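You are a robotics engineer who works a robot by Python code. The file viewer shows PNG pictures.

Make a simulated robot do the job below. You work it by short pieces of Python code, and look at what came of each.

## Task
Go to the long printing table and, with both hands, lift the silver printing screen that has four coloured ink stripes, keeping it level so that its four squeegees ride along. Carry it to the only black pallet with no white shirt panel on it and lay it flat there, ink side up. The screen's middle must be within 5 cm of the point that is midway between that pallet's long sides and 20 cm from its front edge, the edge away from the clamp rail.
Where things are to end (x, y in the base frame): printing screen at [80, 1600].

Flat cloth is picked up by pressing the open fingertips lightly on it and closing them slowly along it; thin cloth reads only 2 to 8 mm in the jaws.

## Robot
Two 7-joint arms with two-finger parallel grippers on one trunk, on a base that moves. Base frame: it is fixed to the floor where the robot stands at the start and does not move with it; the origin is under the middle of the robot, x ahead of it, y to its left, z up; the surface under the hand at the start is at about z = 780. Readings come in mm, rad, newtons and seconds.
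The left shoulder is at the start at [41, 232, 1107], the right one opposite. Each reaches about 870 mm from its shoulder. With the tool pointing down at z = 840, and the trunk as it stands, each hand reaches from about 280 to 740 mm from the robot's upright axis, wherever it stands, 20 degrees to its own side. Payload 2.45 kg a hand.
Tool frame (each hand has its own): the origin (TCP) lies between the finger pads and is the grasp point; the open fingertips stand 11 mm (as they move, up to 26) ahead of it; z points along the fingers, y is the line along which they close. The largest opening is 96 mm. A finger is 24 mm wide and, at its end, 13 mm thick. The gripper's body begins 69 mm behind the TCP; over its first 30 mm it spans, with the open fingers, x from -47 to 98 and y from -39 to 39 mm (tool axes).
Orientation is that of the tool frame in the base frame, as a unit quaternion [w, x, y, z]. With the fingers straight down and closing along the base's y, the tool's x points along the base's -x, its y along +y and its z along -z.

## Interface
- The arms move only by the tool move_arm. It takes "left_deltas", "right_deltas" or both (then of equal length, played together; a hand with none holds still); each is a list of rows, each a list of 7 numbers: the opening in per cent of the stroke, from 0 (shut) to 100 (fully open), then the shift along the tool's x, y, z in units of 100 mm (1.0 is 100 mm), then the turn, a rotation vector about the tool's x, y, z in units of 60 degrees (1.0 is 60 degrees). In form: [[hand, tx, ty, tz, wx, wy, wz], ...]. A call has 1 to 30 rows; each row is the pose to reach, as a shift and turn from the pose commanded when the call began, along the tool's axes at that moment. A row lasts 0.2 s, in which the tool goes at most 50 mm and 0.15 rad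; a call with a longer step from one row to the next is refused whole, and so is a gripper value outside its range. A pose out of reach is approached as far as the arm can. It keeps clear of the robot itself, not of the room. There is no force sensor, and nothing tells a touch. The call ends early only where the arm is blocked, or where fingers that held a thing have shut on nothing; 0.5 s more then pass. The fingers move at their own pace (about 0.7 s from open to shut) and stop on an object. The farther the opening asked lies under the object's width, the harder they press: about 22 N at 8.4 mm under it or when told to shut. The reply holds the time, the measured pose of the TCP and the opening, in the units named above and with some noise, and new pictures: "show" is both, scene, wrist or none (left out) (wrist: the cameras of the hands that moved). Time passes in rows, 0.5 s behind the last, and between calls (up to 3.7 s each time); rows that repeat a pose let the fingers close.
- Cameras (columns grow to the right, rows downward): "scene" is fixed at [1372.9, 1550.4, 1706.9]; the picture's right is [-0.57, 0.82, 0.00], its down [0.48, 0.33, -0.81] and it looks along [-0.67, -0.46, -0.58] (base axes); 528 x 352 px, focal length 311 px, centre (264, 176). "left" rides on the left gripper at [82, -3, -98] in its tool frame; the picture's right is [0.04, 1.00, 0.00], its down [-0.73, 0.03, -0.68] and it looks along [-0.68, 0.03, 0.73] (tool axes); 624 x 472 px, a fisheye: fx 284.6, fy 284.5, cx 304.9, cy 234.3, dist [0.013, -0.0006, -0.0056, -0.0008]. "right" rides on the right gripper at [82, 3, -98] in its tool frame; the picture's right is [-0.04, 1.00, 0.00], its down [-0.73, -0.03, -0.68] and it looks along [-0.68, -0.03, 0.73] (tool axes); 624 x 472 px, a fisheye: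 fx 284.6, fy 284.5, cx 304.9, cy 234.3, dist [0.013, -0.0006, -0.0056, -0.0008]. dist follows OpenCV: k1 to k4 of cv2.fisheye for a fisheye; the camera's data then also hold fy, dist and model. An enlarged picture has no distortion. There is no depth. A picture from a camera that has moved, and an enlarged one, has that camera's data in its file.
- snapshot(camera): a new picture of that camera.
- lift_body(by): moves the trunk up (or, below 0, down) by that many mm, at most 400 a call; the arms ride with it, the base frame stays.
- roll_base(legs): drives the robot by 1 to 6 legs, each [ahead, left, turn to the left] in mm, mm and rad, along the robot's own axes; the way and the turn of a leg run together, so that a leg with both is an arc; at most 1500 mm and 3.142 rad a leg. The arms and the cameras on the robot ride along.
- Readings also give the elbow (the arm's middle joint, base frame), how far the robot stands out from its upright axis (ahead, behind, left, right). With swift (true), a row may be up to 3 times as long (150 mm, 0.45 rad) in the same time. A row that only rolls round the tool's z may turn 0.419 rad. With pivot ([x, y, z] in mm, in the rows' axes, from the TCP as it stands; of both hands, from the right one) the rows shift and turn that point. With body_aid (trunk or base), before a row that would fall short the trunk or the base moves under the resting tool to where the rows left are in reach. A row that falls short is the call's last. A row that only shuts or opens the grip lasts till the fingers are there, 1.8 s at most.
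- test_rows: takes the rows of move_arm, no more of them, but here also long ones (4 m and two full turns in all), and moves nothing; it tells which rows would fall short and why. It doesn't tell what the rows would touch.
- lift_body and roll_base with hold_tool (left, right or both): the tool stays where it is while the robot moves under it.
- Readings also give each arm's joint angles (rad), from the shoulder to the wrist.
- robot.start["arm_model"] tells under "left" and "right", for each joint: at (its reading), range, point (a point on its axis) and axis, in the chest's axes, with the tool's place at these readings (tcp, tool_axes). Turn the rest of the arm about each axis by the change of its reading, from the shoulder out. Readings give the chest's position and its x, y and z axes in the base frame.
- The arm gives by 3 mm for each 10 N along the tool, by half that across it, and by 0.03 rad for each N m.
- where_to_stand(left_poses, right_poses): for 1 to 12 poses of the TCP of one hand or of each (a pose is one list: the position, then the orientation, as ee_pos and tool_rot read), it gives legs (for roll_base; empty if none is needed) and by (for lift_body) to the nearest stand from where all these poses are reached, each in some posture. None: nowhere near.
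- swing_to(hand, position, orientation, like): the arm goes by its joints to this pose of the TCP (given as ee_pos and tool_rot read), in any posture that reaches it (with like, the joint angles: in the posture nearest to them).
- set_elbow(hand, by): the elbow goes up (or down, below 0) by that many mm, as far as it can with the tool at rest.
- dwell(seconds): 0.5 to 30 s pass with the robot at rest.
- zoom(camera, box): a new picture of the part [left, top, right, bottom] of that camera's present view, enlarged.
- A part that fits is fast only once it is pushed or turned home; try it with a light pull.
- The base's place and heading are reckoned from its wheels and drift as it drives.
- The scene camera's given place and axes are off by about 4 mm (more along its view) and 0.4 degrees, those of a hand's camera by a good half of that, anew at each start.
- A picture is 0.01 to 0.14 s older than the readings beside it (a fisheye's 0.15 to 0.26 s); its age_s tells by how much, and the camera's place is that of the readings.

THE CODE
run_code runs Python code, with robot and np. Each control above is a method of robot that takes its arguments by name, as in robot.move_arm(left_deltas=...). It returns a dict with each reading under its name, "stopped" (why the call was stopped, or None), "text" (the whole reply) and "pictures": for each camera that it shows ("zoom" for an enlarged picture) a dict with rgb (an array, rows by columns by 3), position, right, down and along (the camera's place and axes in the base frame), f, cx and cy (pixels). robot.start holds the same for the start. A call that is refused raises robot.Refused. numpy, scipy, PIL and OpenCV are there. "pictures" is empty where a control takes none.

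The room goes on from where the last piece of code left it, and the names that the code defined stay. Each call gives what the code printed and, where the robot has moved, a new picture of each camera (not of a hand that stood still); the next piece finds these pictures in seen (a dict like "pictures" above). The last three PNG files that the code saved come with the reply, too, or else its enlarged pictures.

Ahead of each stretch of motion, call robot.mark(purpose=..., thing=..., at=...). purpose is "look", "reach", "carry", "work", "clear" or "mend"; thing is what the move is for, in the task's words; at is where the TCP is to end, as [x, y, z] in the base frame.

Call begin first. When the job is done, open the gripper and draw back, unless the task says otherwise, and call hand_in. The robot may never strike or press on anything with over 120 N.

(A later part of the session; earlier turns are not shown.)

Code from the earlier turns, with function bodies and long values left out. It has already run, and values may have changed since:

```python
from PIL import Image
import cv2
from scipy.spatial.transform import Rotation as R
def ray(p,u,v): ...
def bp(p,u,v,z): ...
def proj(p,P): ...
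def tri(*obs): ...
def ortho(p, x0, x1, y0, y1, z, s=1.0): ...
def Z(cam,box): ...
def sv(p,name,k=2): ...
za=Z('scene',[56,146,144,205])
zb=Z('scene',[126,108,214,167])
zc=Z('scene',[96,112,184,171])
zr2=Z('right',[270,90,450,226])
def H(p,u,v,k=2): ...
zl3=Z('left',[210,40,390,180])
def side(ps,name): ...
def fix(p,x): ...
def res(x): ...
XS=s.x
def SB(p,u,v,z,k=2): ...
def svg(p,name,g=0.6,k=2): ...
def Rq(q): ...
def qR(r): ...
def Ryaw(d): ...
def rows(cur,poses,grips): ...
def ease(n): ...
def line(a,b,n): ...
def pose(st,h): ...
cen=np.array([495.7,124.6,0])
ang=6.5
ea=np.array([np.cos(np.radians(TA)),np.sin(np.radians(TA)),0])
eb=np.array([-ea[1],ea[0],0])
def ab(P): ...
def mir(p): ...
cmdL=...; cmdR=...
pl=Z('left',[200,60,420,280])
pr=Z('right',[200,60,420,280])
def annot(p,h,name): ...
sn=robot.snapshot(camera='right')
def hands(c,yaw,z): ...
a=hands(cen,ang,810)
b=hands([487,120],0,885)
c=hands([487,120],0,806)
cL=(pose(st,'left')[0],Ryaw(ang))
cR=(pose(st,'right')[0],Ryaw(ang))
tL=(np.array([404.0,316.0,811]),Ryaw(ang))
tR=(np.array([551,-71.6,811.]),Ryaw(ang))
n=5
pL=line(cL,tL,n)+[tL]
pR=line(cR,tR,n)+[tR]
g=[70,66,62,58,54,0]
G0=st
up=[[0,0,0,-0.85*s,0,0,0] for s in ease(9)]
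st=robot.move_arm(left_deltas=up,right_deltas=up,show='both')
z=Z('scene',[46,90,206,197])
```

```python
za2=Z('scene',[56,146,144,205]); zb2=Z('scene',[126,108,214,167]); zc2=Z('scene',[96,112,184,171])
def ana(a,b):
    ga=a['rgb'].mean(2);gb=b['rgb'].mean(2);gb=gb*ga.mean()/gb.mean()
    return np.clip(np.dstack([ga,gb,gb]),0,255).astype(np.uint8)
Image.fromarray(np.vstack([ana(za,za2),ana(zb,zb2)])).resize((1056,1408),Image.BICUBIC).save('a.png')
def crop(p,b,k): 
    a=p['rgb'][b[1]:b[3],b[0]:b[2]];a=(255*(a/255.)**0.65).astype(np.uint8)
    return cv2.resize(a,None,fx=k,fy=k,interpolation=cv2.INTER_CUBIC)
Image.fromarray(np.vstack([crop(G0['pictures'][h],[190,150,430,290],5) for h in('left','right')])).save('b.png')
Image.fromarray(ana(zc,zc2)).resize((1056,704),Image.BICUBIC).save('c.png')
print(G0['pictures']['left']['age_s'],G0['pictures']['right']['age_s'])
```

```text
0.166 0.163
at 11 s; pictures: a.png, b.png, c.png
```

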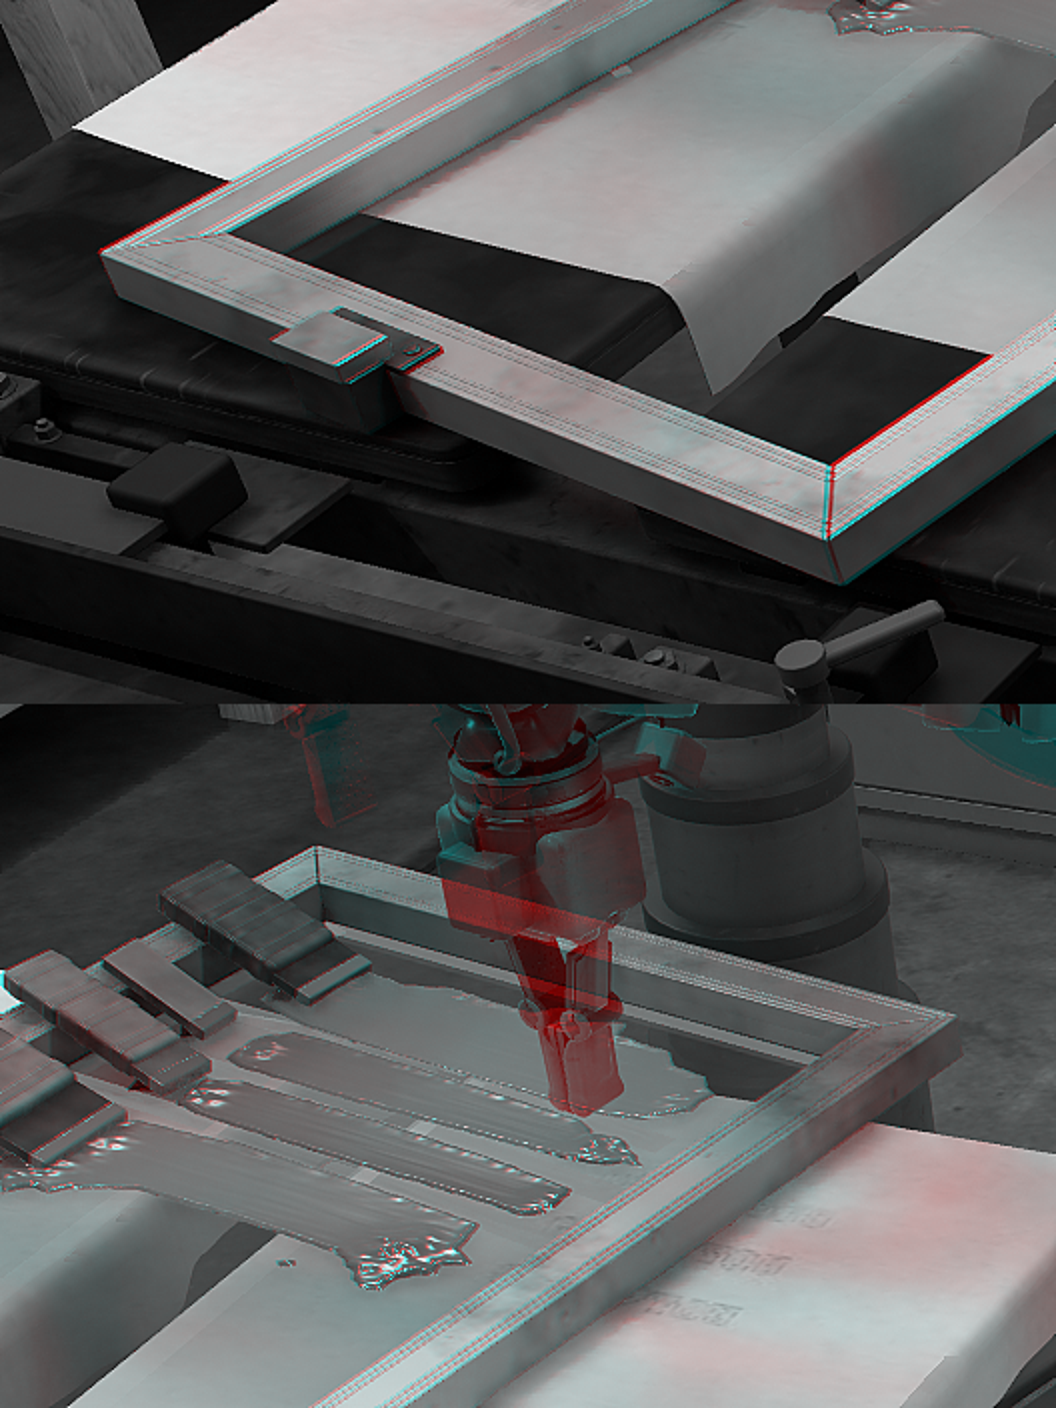

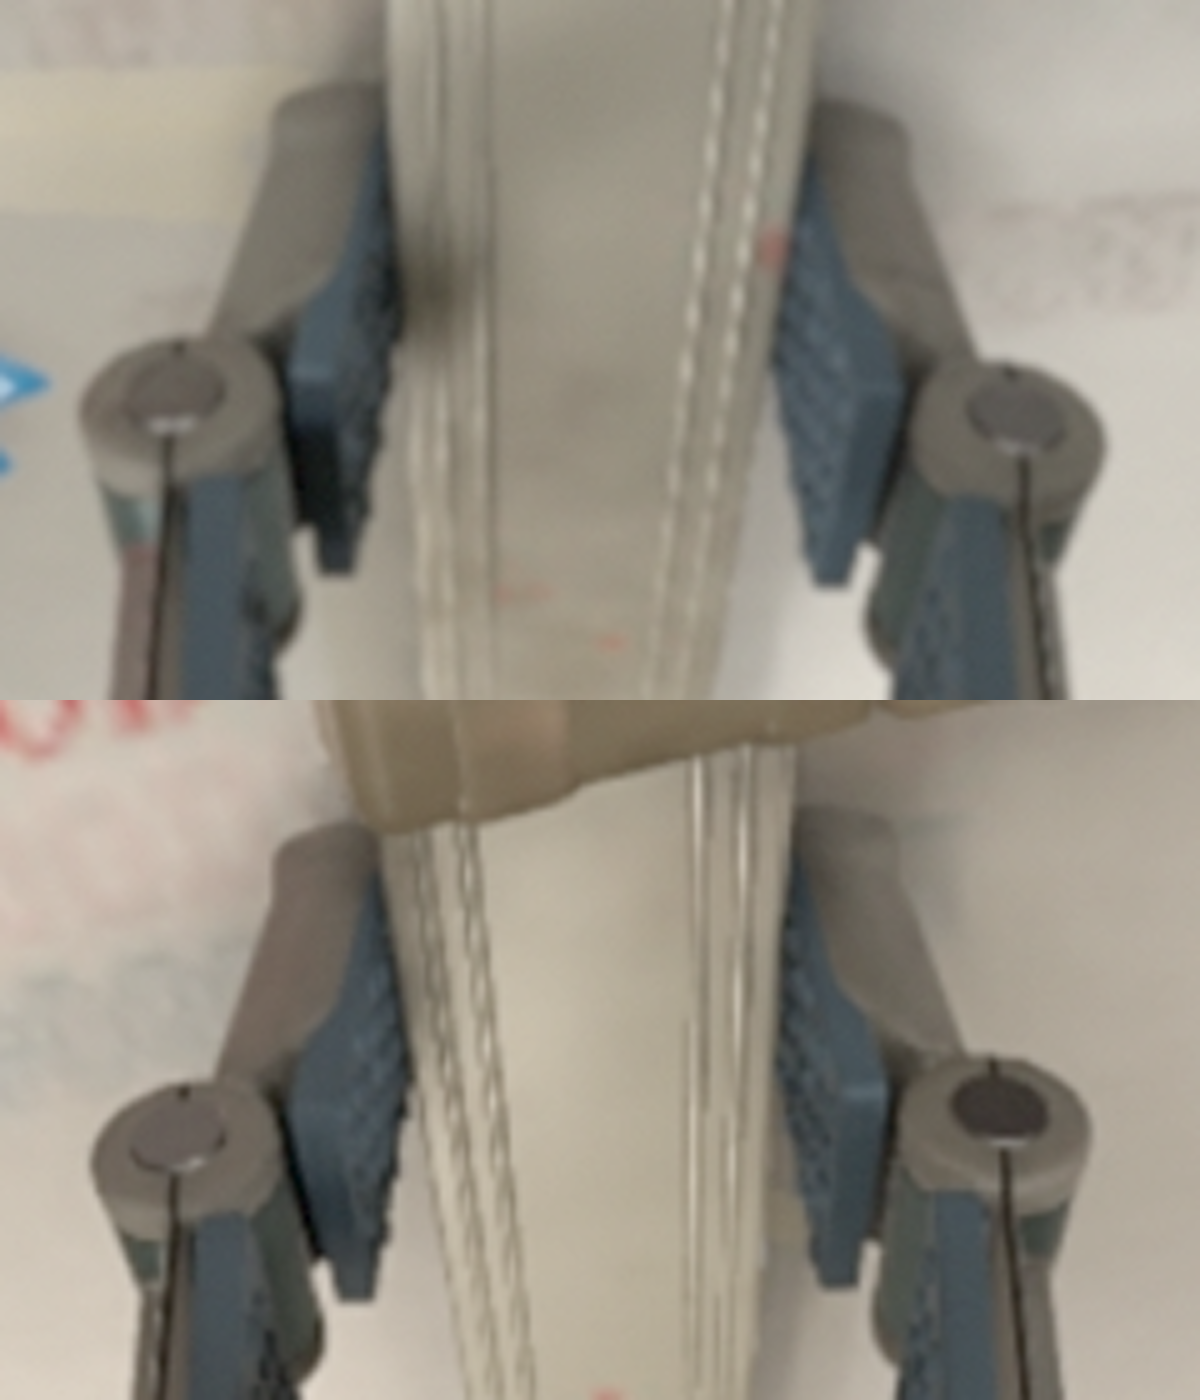

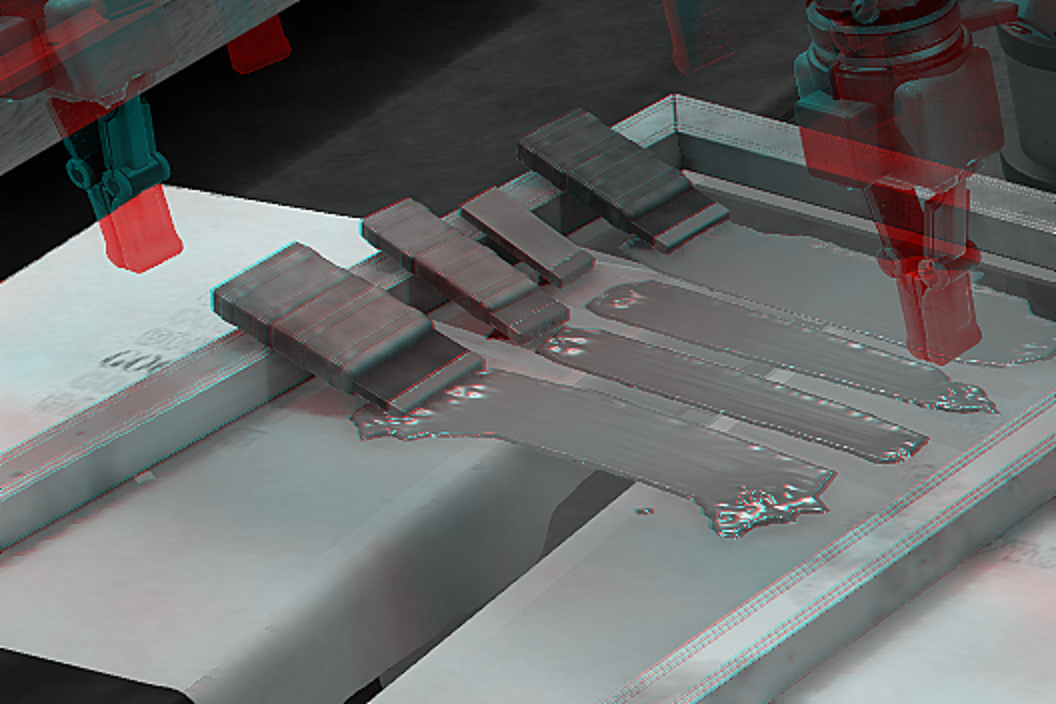

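```python
np.set_printoptions(precision=2,suppress=True)
def toolray(p,u,v,s,h):
    P,r=pose(s,h);o,d=ray(p,u,v);return r.inv().apply(o-P),r.inv().apply(d)
def pair(p,s,h,a,b,gap):
    # symmetric points gap apart in y with same x,z
    o,d1=toolray(p,*a,s,h);_,d2=toolray(p,*b,s,h)
    d1=d1/np.hypot(d1[0],d1[2]);d2=d2/np.hypot(d2[0],d2[2]);t=gap/(d2[1]-d1[1])
    return o+t*(d1+d2)/2
def xpl(p,s,h,uv,x):
    o,d=toolray(p,*uv,s,h);return o+d*(x-o[0])/d[0]
sA={'left_ee_pos':[404.2,316.3,856.5],'left_tool_rot':[-0.001,-0.059,0.998,0.002],'right_ee_pos':[550.0,-73.8,867.7],'right_tool_rot':[-0.002,-0.057,0.998,0.0]}
hh=lambda u,v:(u/2,v/2)
print('68mm left near tip',pair(pl,sA,'left',hh(266,708),hh(952,732),67.8),'far tip',pair(pl,sA,'left',hh(291,900),hh(905,917),67.8),'near top',pair(pl,sA,'left',hh(146,1000),hh(1078,1035),67.8),'far top',pair(pl,sA,'left',hh(194,1192),hh(1004,1212),67.8))
print('68mm right near tip',pair(pr,sA,'right',hh(270,754),hh(938,728),67.8),'far tip',pair(pr,sA,'right',hh(313,935),hh(910,914),67.8),'near top',pair(pr,sA,'right',hh(160,1047),hh(1060,1015),67.8),'far top',pair(pr,sA,'right',hh(224,1225),hh(1012,1203),67.8))
for h,p,L in[('left',pl,[((266,708),11),((952,732),11),((291,900),-11),((905,917),-11),((146,1000),11),((1078,1035),11),((194,1192),-11),((1004,1212),-11)]),('right',pr,[((270,754),11),((938,728),11),((313,935),-11),((910,914),-11)])]:
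    print(h,[xpl(p,sA,h,hh(*uv),x) for uv,x in L])
cc=lambda u,v:(190+u/5-0.4,150+v/5-0.4)
p=G0['pictures']['left']
print('36 left',[xpl(p,G0,'left',cc(*uv),x) for uv,x in[((370,83),11),((830,102),11),((335,385),11),((862,395),11),((354,573),-11),((813,585),-11),((392,150),11),((405,345),-11),((772,350),-11)]])
f1=Z('scene',[150,110,200,150]);svg(f1,'a.png',0.7)
f2=Z('scene',[80,105,130,145]);svg(f2,'b.png',0.7)
for f,h,nm in[(f1,'left','a.png'),(f2,'right','b.png')]:
    im=np.array(Image.open(nm));P,r=pose(st,h)
    for dz in(0,26):
        for dx,dy in[(0,0),(-12,13),(12,13),(-12,-13)]:
            u,v=proj(fix(f,XS),P+r.apply([dx,dy,dz]))[0]*2;cv2.circle(im,(int(u),int(v)),2,(0,255,0) if dz else (255,0,255),-1)
    Image.fromarray(im).save(nm)
f3=Z('left',[240,140,380,290]);svg(f3,'c.png',0.6)
```

```text
68mm left near tip [14.63 -0.26 16.03] far tip [-8.71 -0.38 15.54] near top [ 16.83  -0.46 -29.23] far top [ -4.53  -0.53 -29.04]
68mm right near tip [10.39  1.82 20.53] far tip [-13.49   1.91  20.38] near top [ 12.9    1.88 -24.59] far top [ -8.56   1.96 -24.96]
left [array([ 11.  , -35.73,  22.2 ]), array([11.  , 35.68, 22.18]), array([-11.  , -34.99,  18.22]), array([-11.  ,  34.51,  18.61]), array([ 11.  , -37.07, -22.56]), array([ 11.  ,  36.68, -23.46]), array([-11.  , -36.61, -23.85]), array([-11.  ,  36.2 , -23.76])]
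right [array([ 11.  , -31.73,  19.31]), array([11.  , 35.49, 19.75]), array([-11.  , -31.04,  17.15]), array([-11.  ,  34.99,  17.49])]
36 left [array([ 11.  , -20.39,  27.5 ]), array([11.  , 26.16, 27.04]), array([ 11.  , -17.72, -18.7 ]), array([ 11.  ,  22.25, -18.04]), array([-11.  , -17.89, -18.13]), array([-11.  ,  21.87, -18.16]), array([ 11.  , -16.8 ,  14.68]), array([-11.  , -16.16,  12.7 ]), array([-11.  ,  21.43,  13.7 ])]
at 11 s; pictures: a.png, b.png, c.png
```

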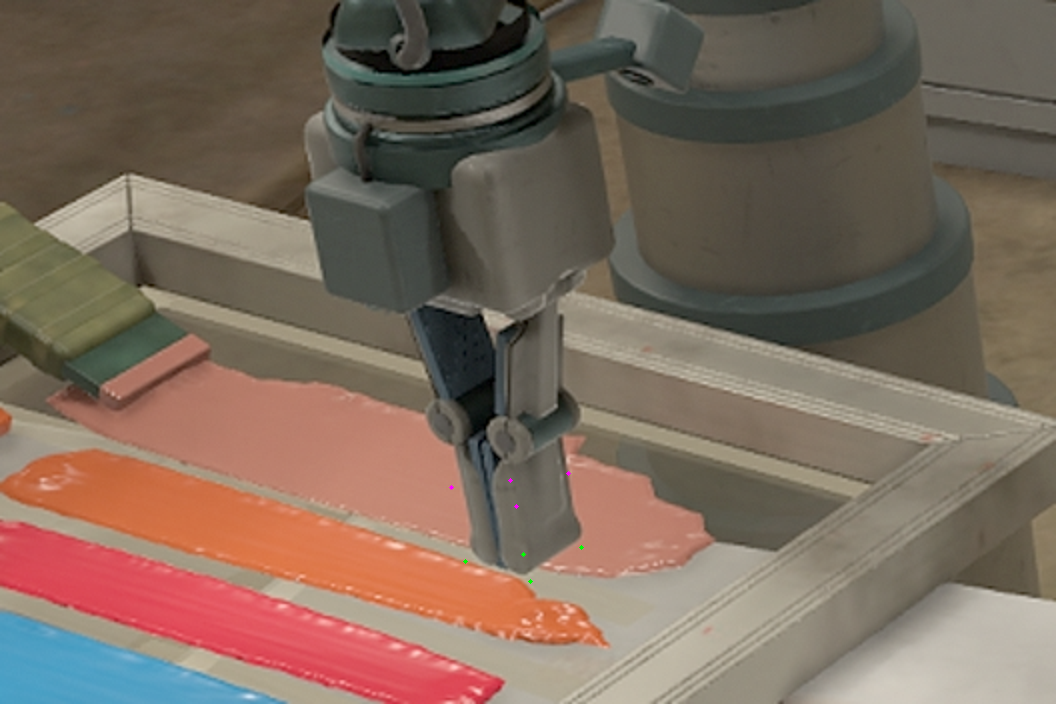

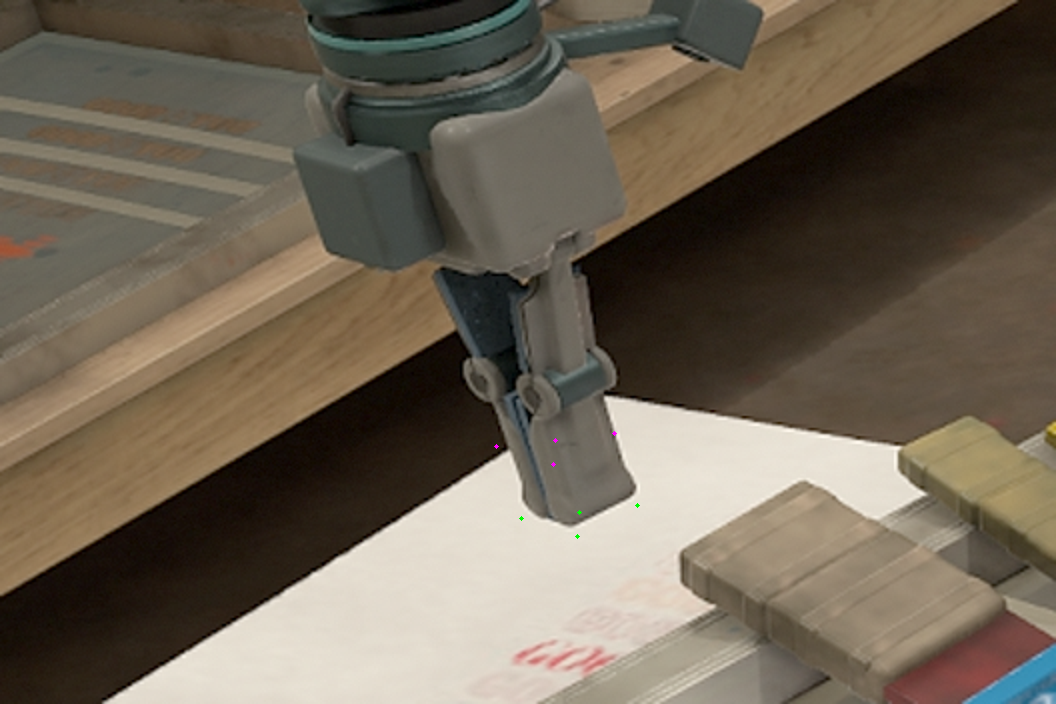

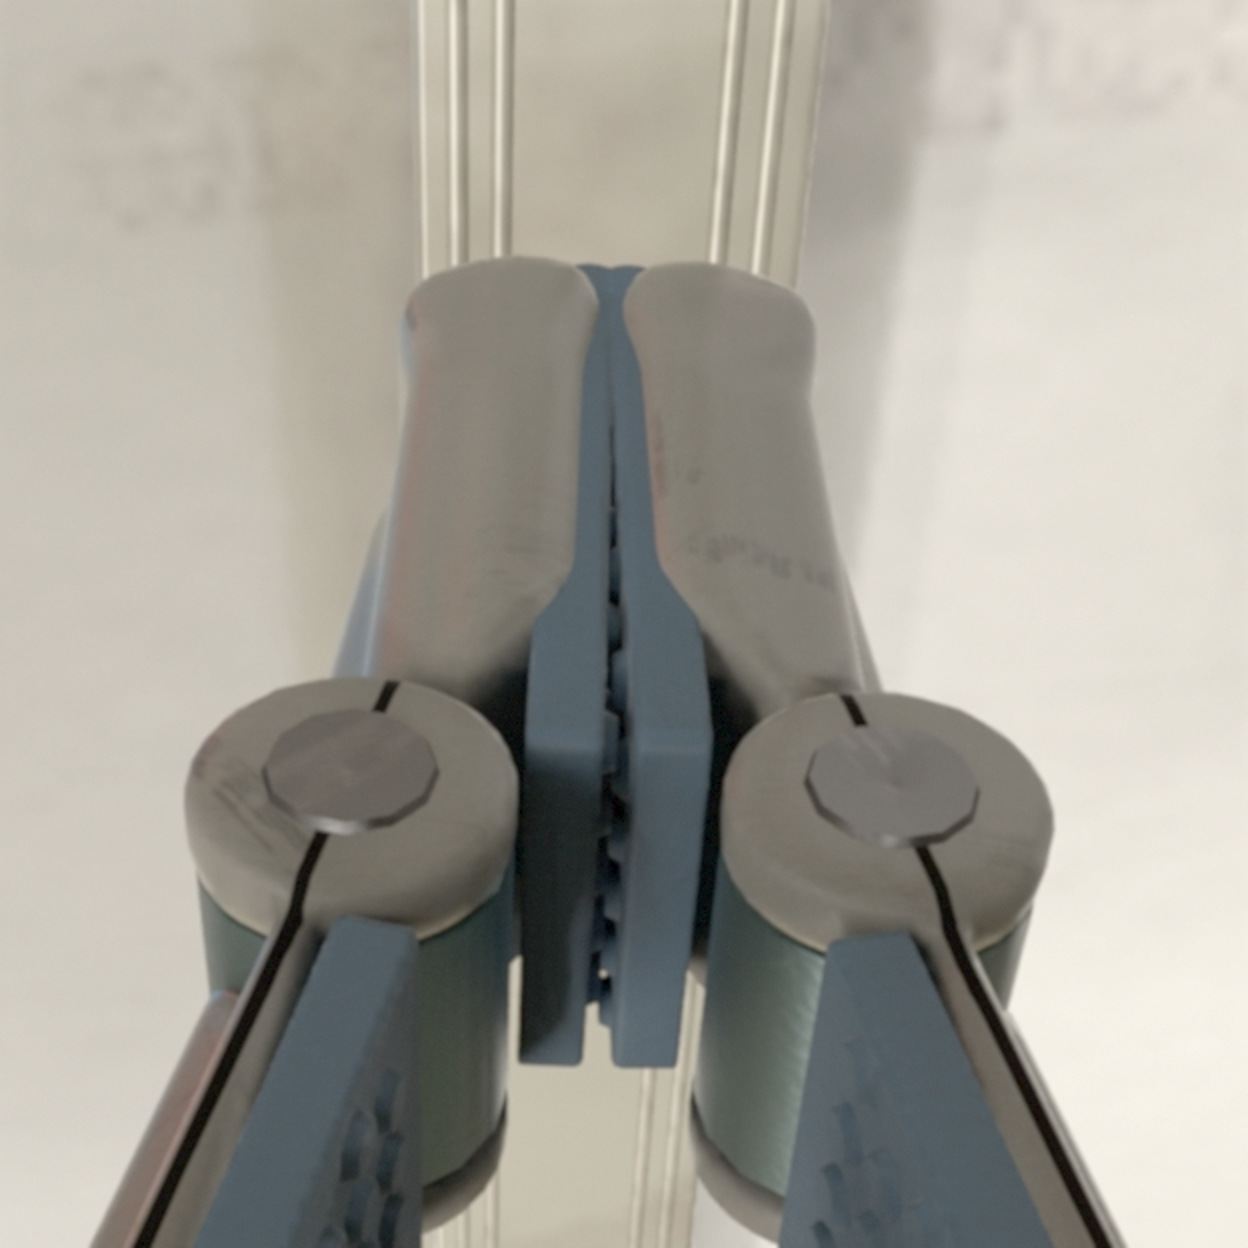

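```python
np.set_printoptions(precision=1,suppress=True)
cL=pose(st,'left');cR=pose(st,'right')
tL=(np.array([404.0,316.3,807.5]),Ryaw(6.7));tR=(np.array([551,-70.5,807.5]),Ryaw(6.7))
n=8
pL=line(cL,tL,n);pR=line(cR,tR,n)
robot.mark(purpose='mend',thing='printing screen',at=tL[0].tolist())
st=robot.move_arm(left_deltas=rows(cL,pL,[56]*n),right_deltas=rows(cR,pR,[56]*n),show='both')
def brief(s): print(s['t'],s['stopped'],*[(s[h+'_ee_pos'],s[h+'_tool_rot'],s[h+'_finger_gap']) for h in('left','right')],s['chest position'],s['robot x, y, heading'],sep='\n')
np.set_printoptions(precision=3,suppress=True)
brief(st);G2=st
st=robot.move_arm(left_deltas=[[0]*7]*3,right_deltas=[[0]*7]*3,show='both');brief(st);G3=st
f1=Z('scene',[150,125,200,165]);f2=Z('scene',[80,115,130,155])
Image.fromarray(np.vstack([f1['rgb'],f2['rgb']])).resize((792,1056),Image.BICUBIC).save('a.png')
gl3=Z('left',[230,130,390,290]);gr3=Z('right',[230,130,390,290]);side([gl3,gr3],'b.png')
za3=Z('scene',[56,146,144,205]); zb3=Z('scene',[126,108,214,167])
```

```text
13.0
None
([403.6, 315.8, 807.2], [0.0, -0.058, 0.998, -0.002], 53.6)
([549.2, -69.7, 807.1], [-0.001, -0.058, 0.998, 0.001], 53.6)
[24.9, 1.6, 1108.3]
[1.1, 0.4, 0.003]
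14.2
None
([403.3, 317.3, 809.5], [0.0, -0.058, 0.998, -0.002], 35.8)
([550.3, -69.7, 807.7], [0.002, -0.059, 0.998, 0.002], 36.0)
[24.5, 1.4, 1107.9]
[1.1, 0.4, 0.003]
at 14 s; pictures: scene, right, left, a.png, b.png
```

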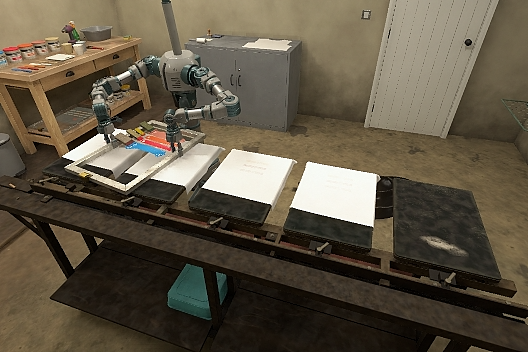

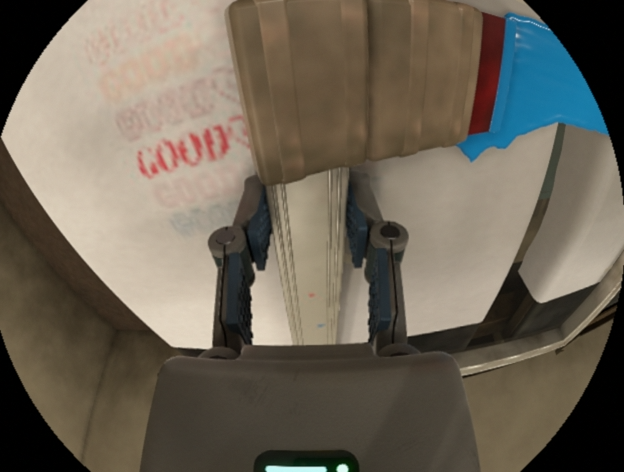

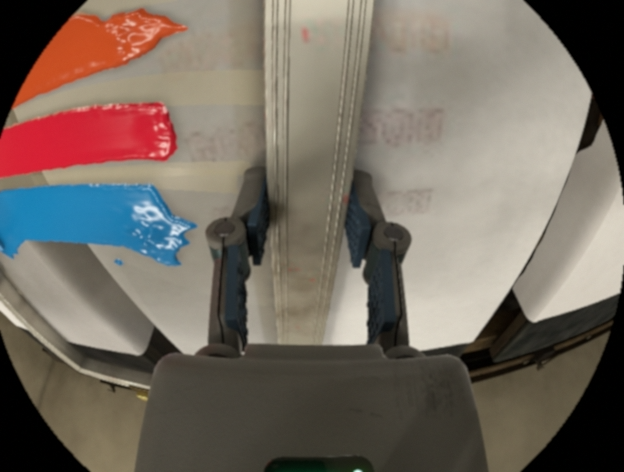

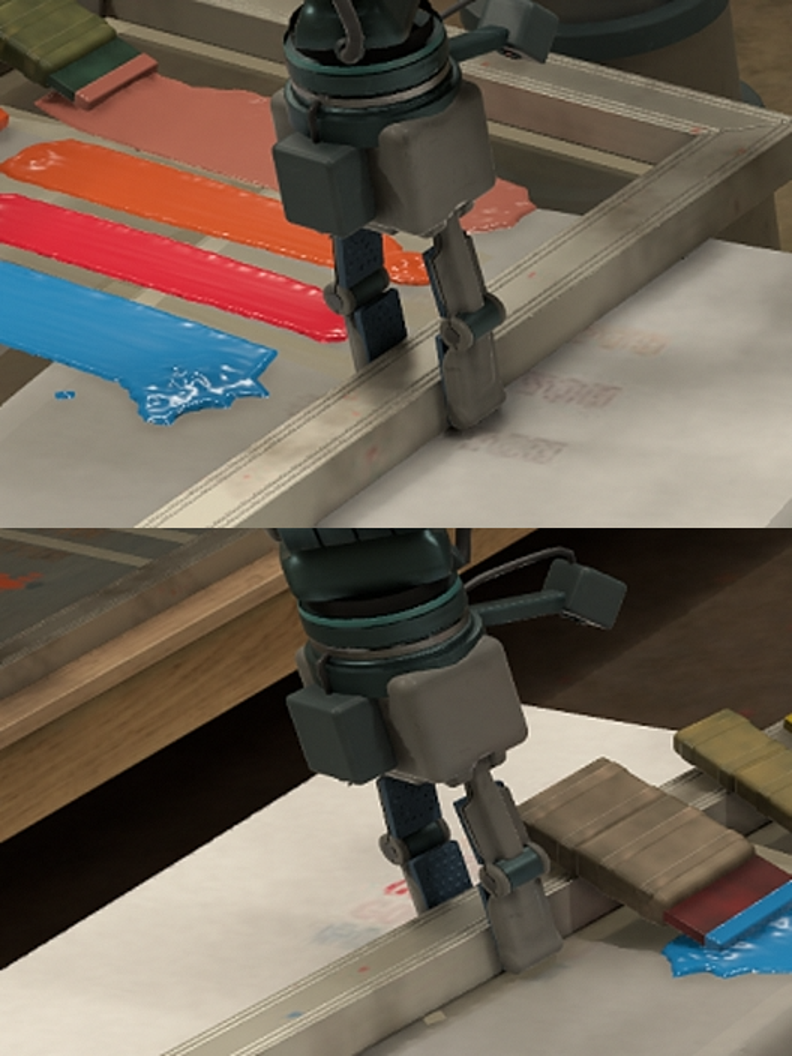

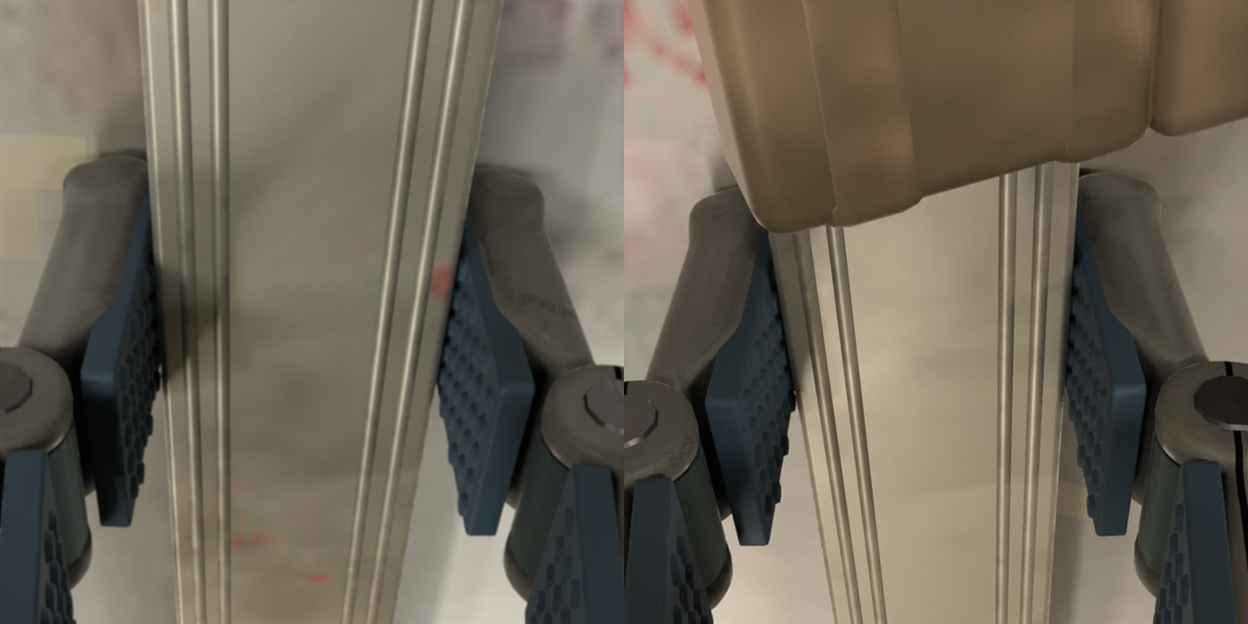

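```python
up=[[0,0,0,-0.12*s,0,0,0] for s in ease(5)]
robot.mark(purpose='mend',thing='printing screen',at=[404,316,820])
st=robot.move_arm(left_deltas=up,right_deltas=up);brief(st);G4=st
gl4=Z('left',[230,130,390,290]);gr4=Z('right',[230,130,390,290])
za4=Z('scene',[56,146,144,205]); zb4=Z('scene',[126,108,214,167])
Image.fromarray(np.vstack([ana(za3,za4),ana(zb3,zb4)])).resize((1056,1408),Image.BICUBIC).save('a.png')
Image.fromarray(np.vstack([np.hstack([gl4['rgb'],gr4['rgb']]),np.hstack([ana(gl3,gl4),ana(gr3,gr4)])])).save('b.png')
```

```text
15.6
None
([403.7, 318.0, 817.7], [-0.001, -0.06, 0.998, 0.001], 35.8)
([551.2, -69.9, 817.2], [0.001, -0.058, 0.998, 0.004], 36.0)
[25.1, 1.4, 1107.7]
[1.2, 0.4, 0.003]
at 16 s; pictures: scene, right, left, a.png, b.png
```

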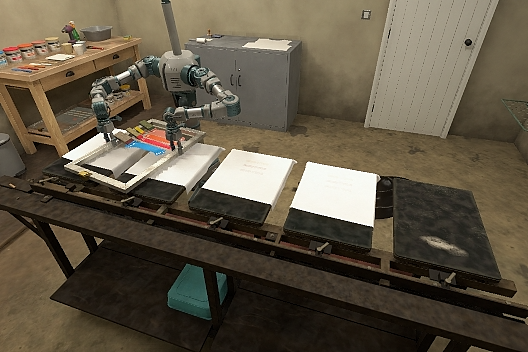

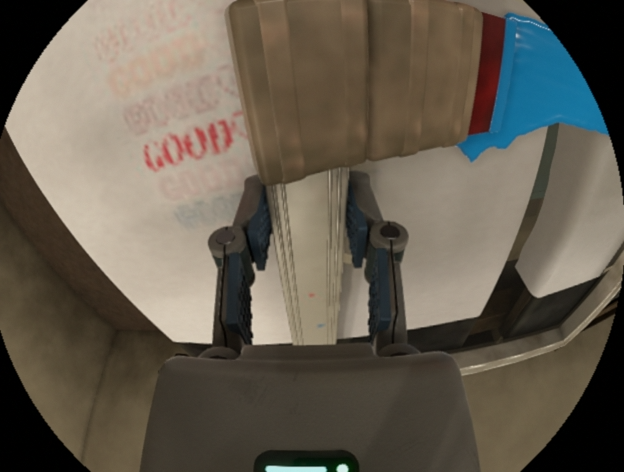

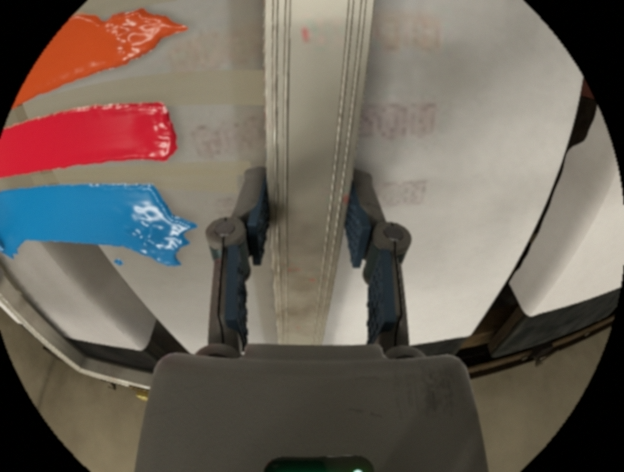

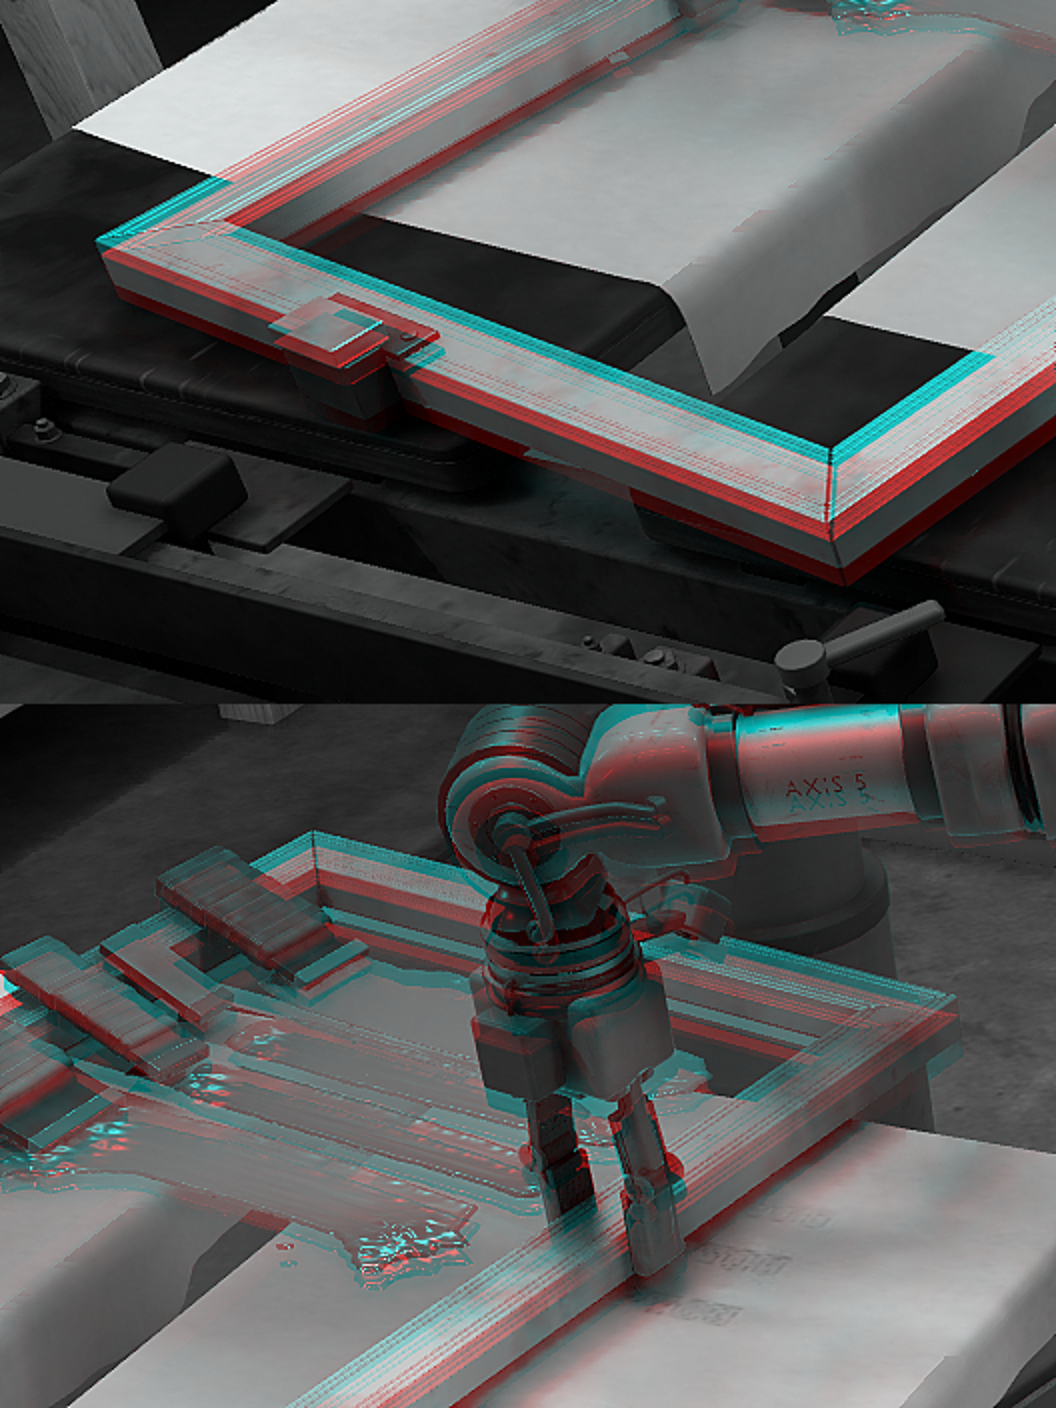

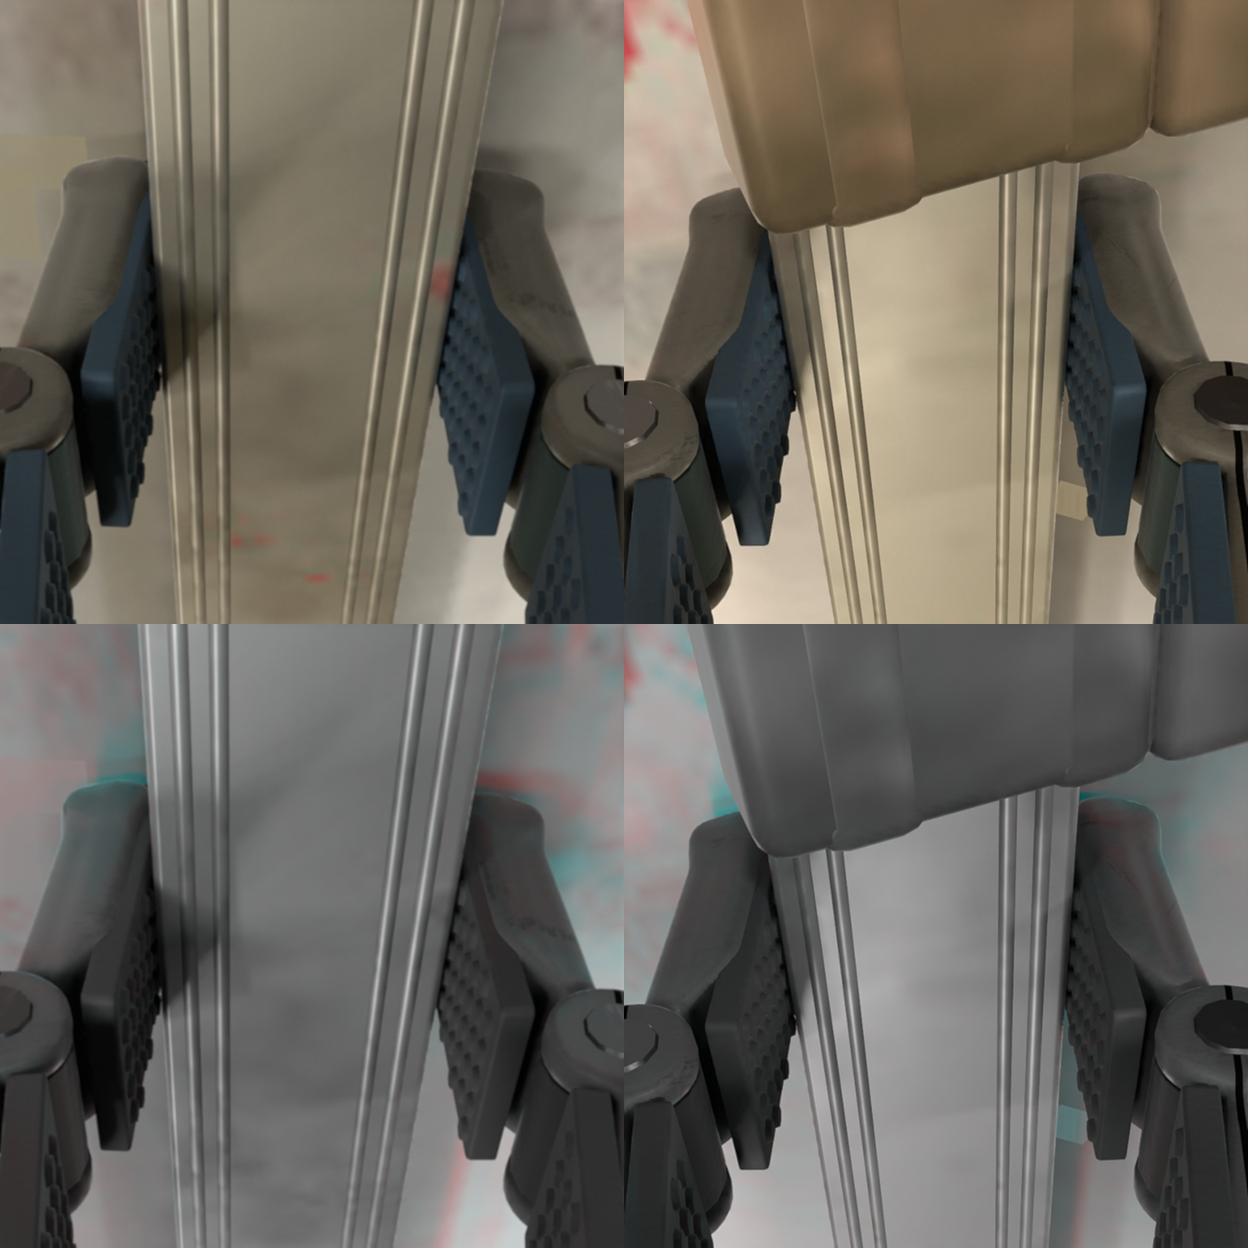

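```python
up=[[0,0,0,-0.58*s,0,0,0] for s in ease(12)]
robot.mark(purpose='carry',thing='printing screen',at=[404,317,876])
st=robot.move_arm(left_deltas=up,right_deltas=up);brief(st);G5=st
def gripcheck(name='b.png'):
    a=Z('left',[230,130,390,290]);b=Z('right',[230,130,390,290])
    Image.fromarray(np.hstack([ana(gl3,a),ana(gr3,b)])).save(name)
gripcheck()
z5=Z('scene',[46,90,206,197]);sv(z5,'a.png')
```

```text
18.3
None
([404.3, 317.8, 878.9], [-0.002, -0.059, 0.998, 0.001], 35.8)
([550.9, -69.9, 875.8], [0.001, -0.058, 0.998, 0.004], 36.0)
[25.2, 1.4, 1107.9]
[1.1, 0.4, 0.003]
at 18 s; pictures: scene, right, left, b.png, a.png
```

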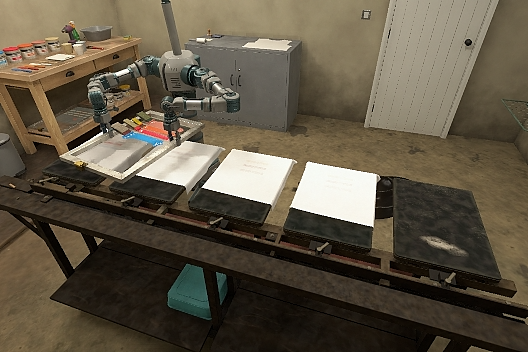

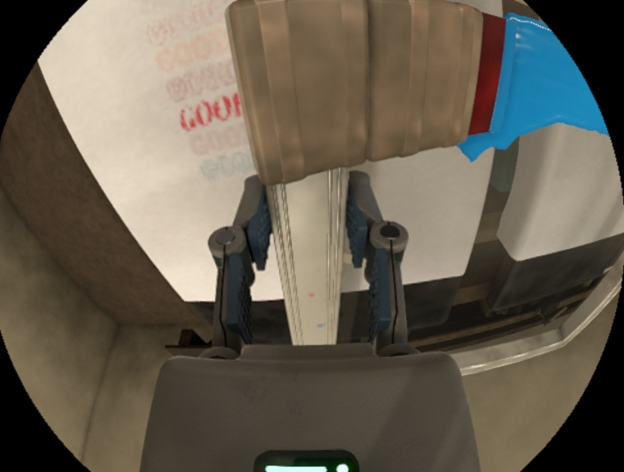

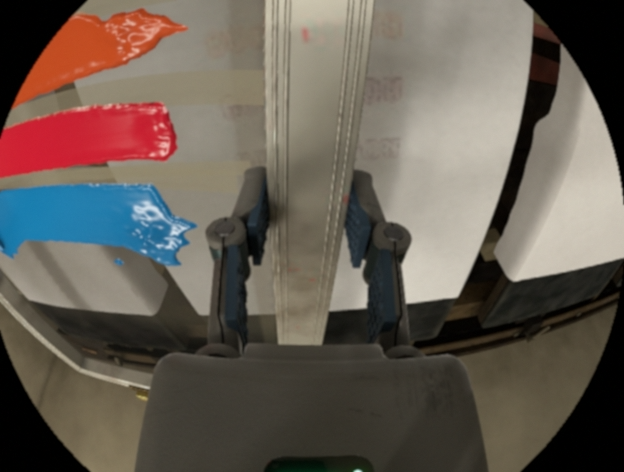

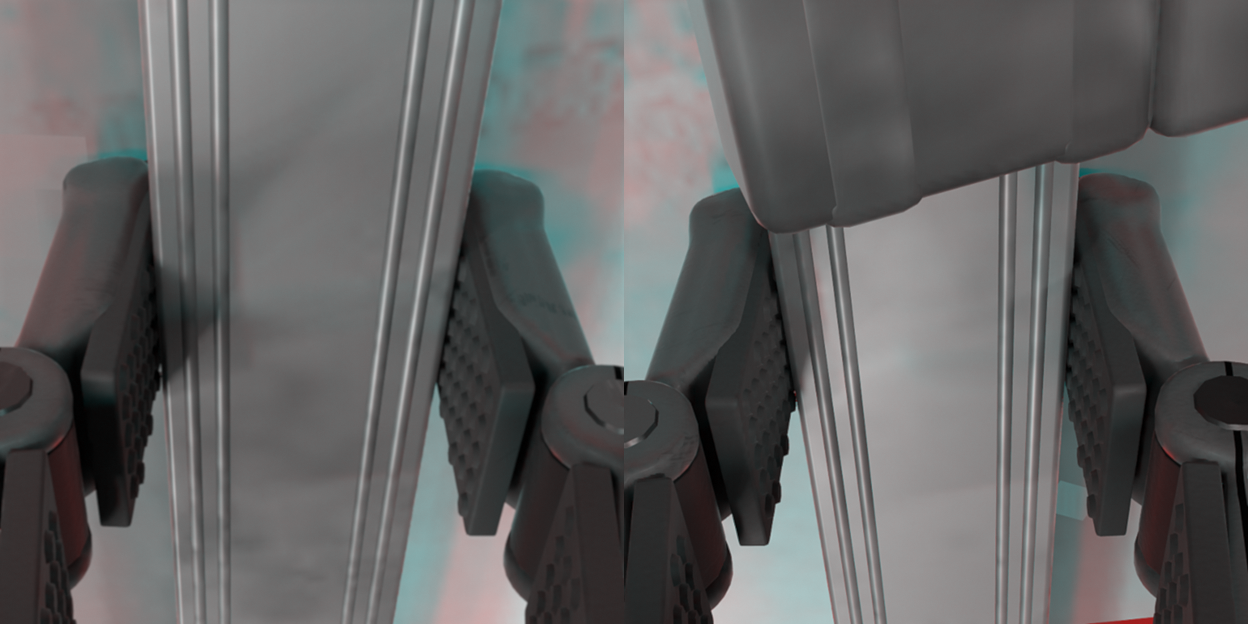

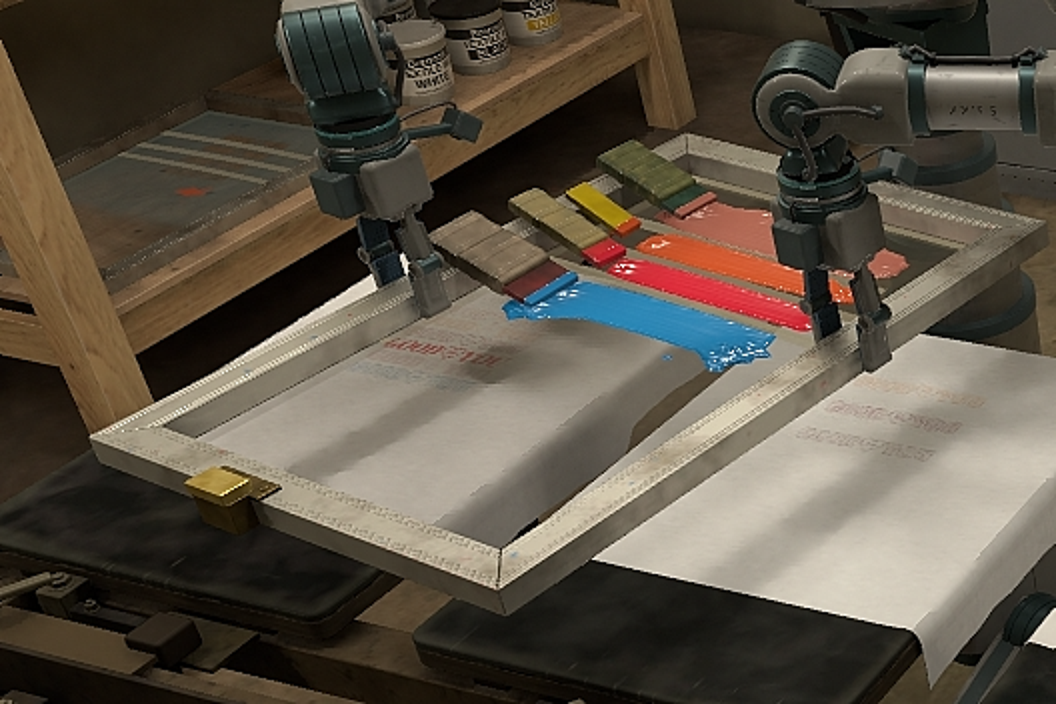

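```python
endL=(15+404)*ea+(1400+317)*eb+[0,0,878]
robot.mark(purpose='carry',thing='printing screen',at=endL.round().tolist())
st=robot.roll_base(legs=[[-12,200,0.266]]);brief(st);G6=st
x,y,h=st['robot x, y, heading'];print(ab(np.array([x,y,0])),np.degrees(h))
gripcheck()
z6=Z('scene',[90,100,290,233]);sv(z6,'a.png')
```

```text
20.5
None
([268.3, 612.1, 877.2], [-0.001, -0.189, 0.982, -0.001], 35.8)
([511.0, 274.2, 876.5], [0.0, -0.187, 0.982, 0.002], 36.0)
[-14.2, 209.7, 1108.0]
[-43.4, 200.3, 0.26]
[ 11.349 204.633   0.   ] 14.896902673401405
at 21 s; pictures: scene, right, left, b.png, a.png
```

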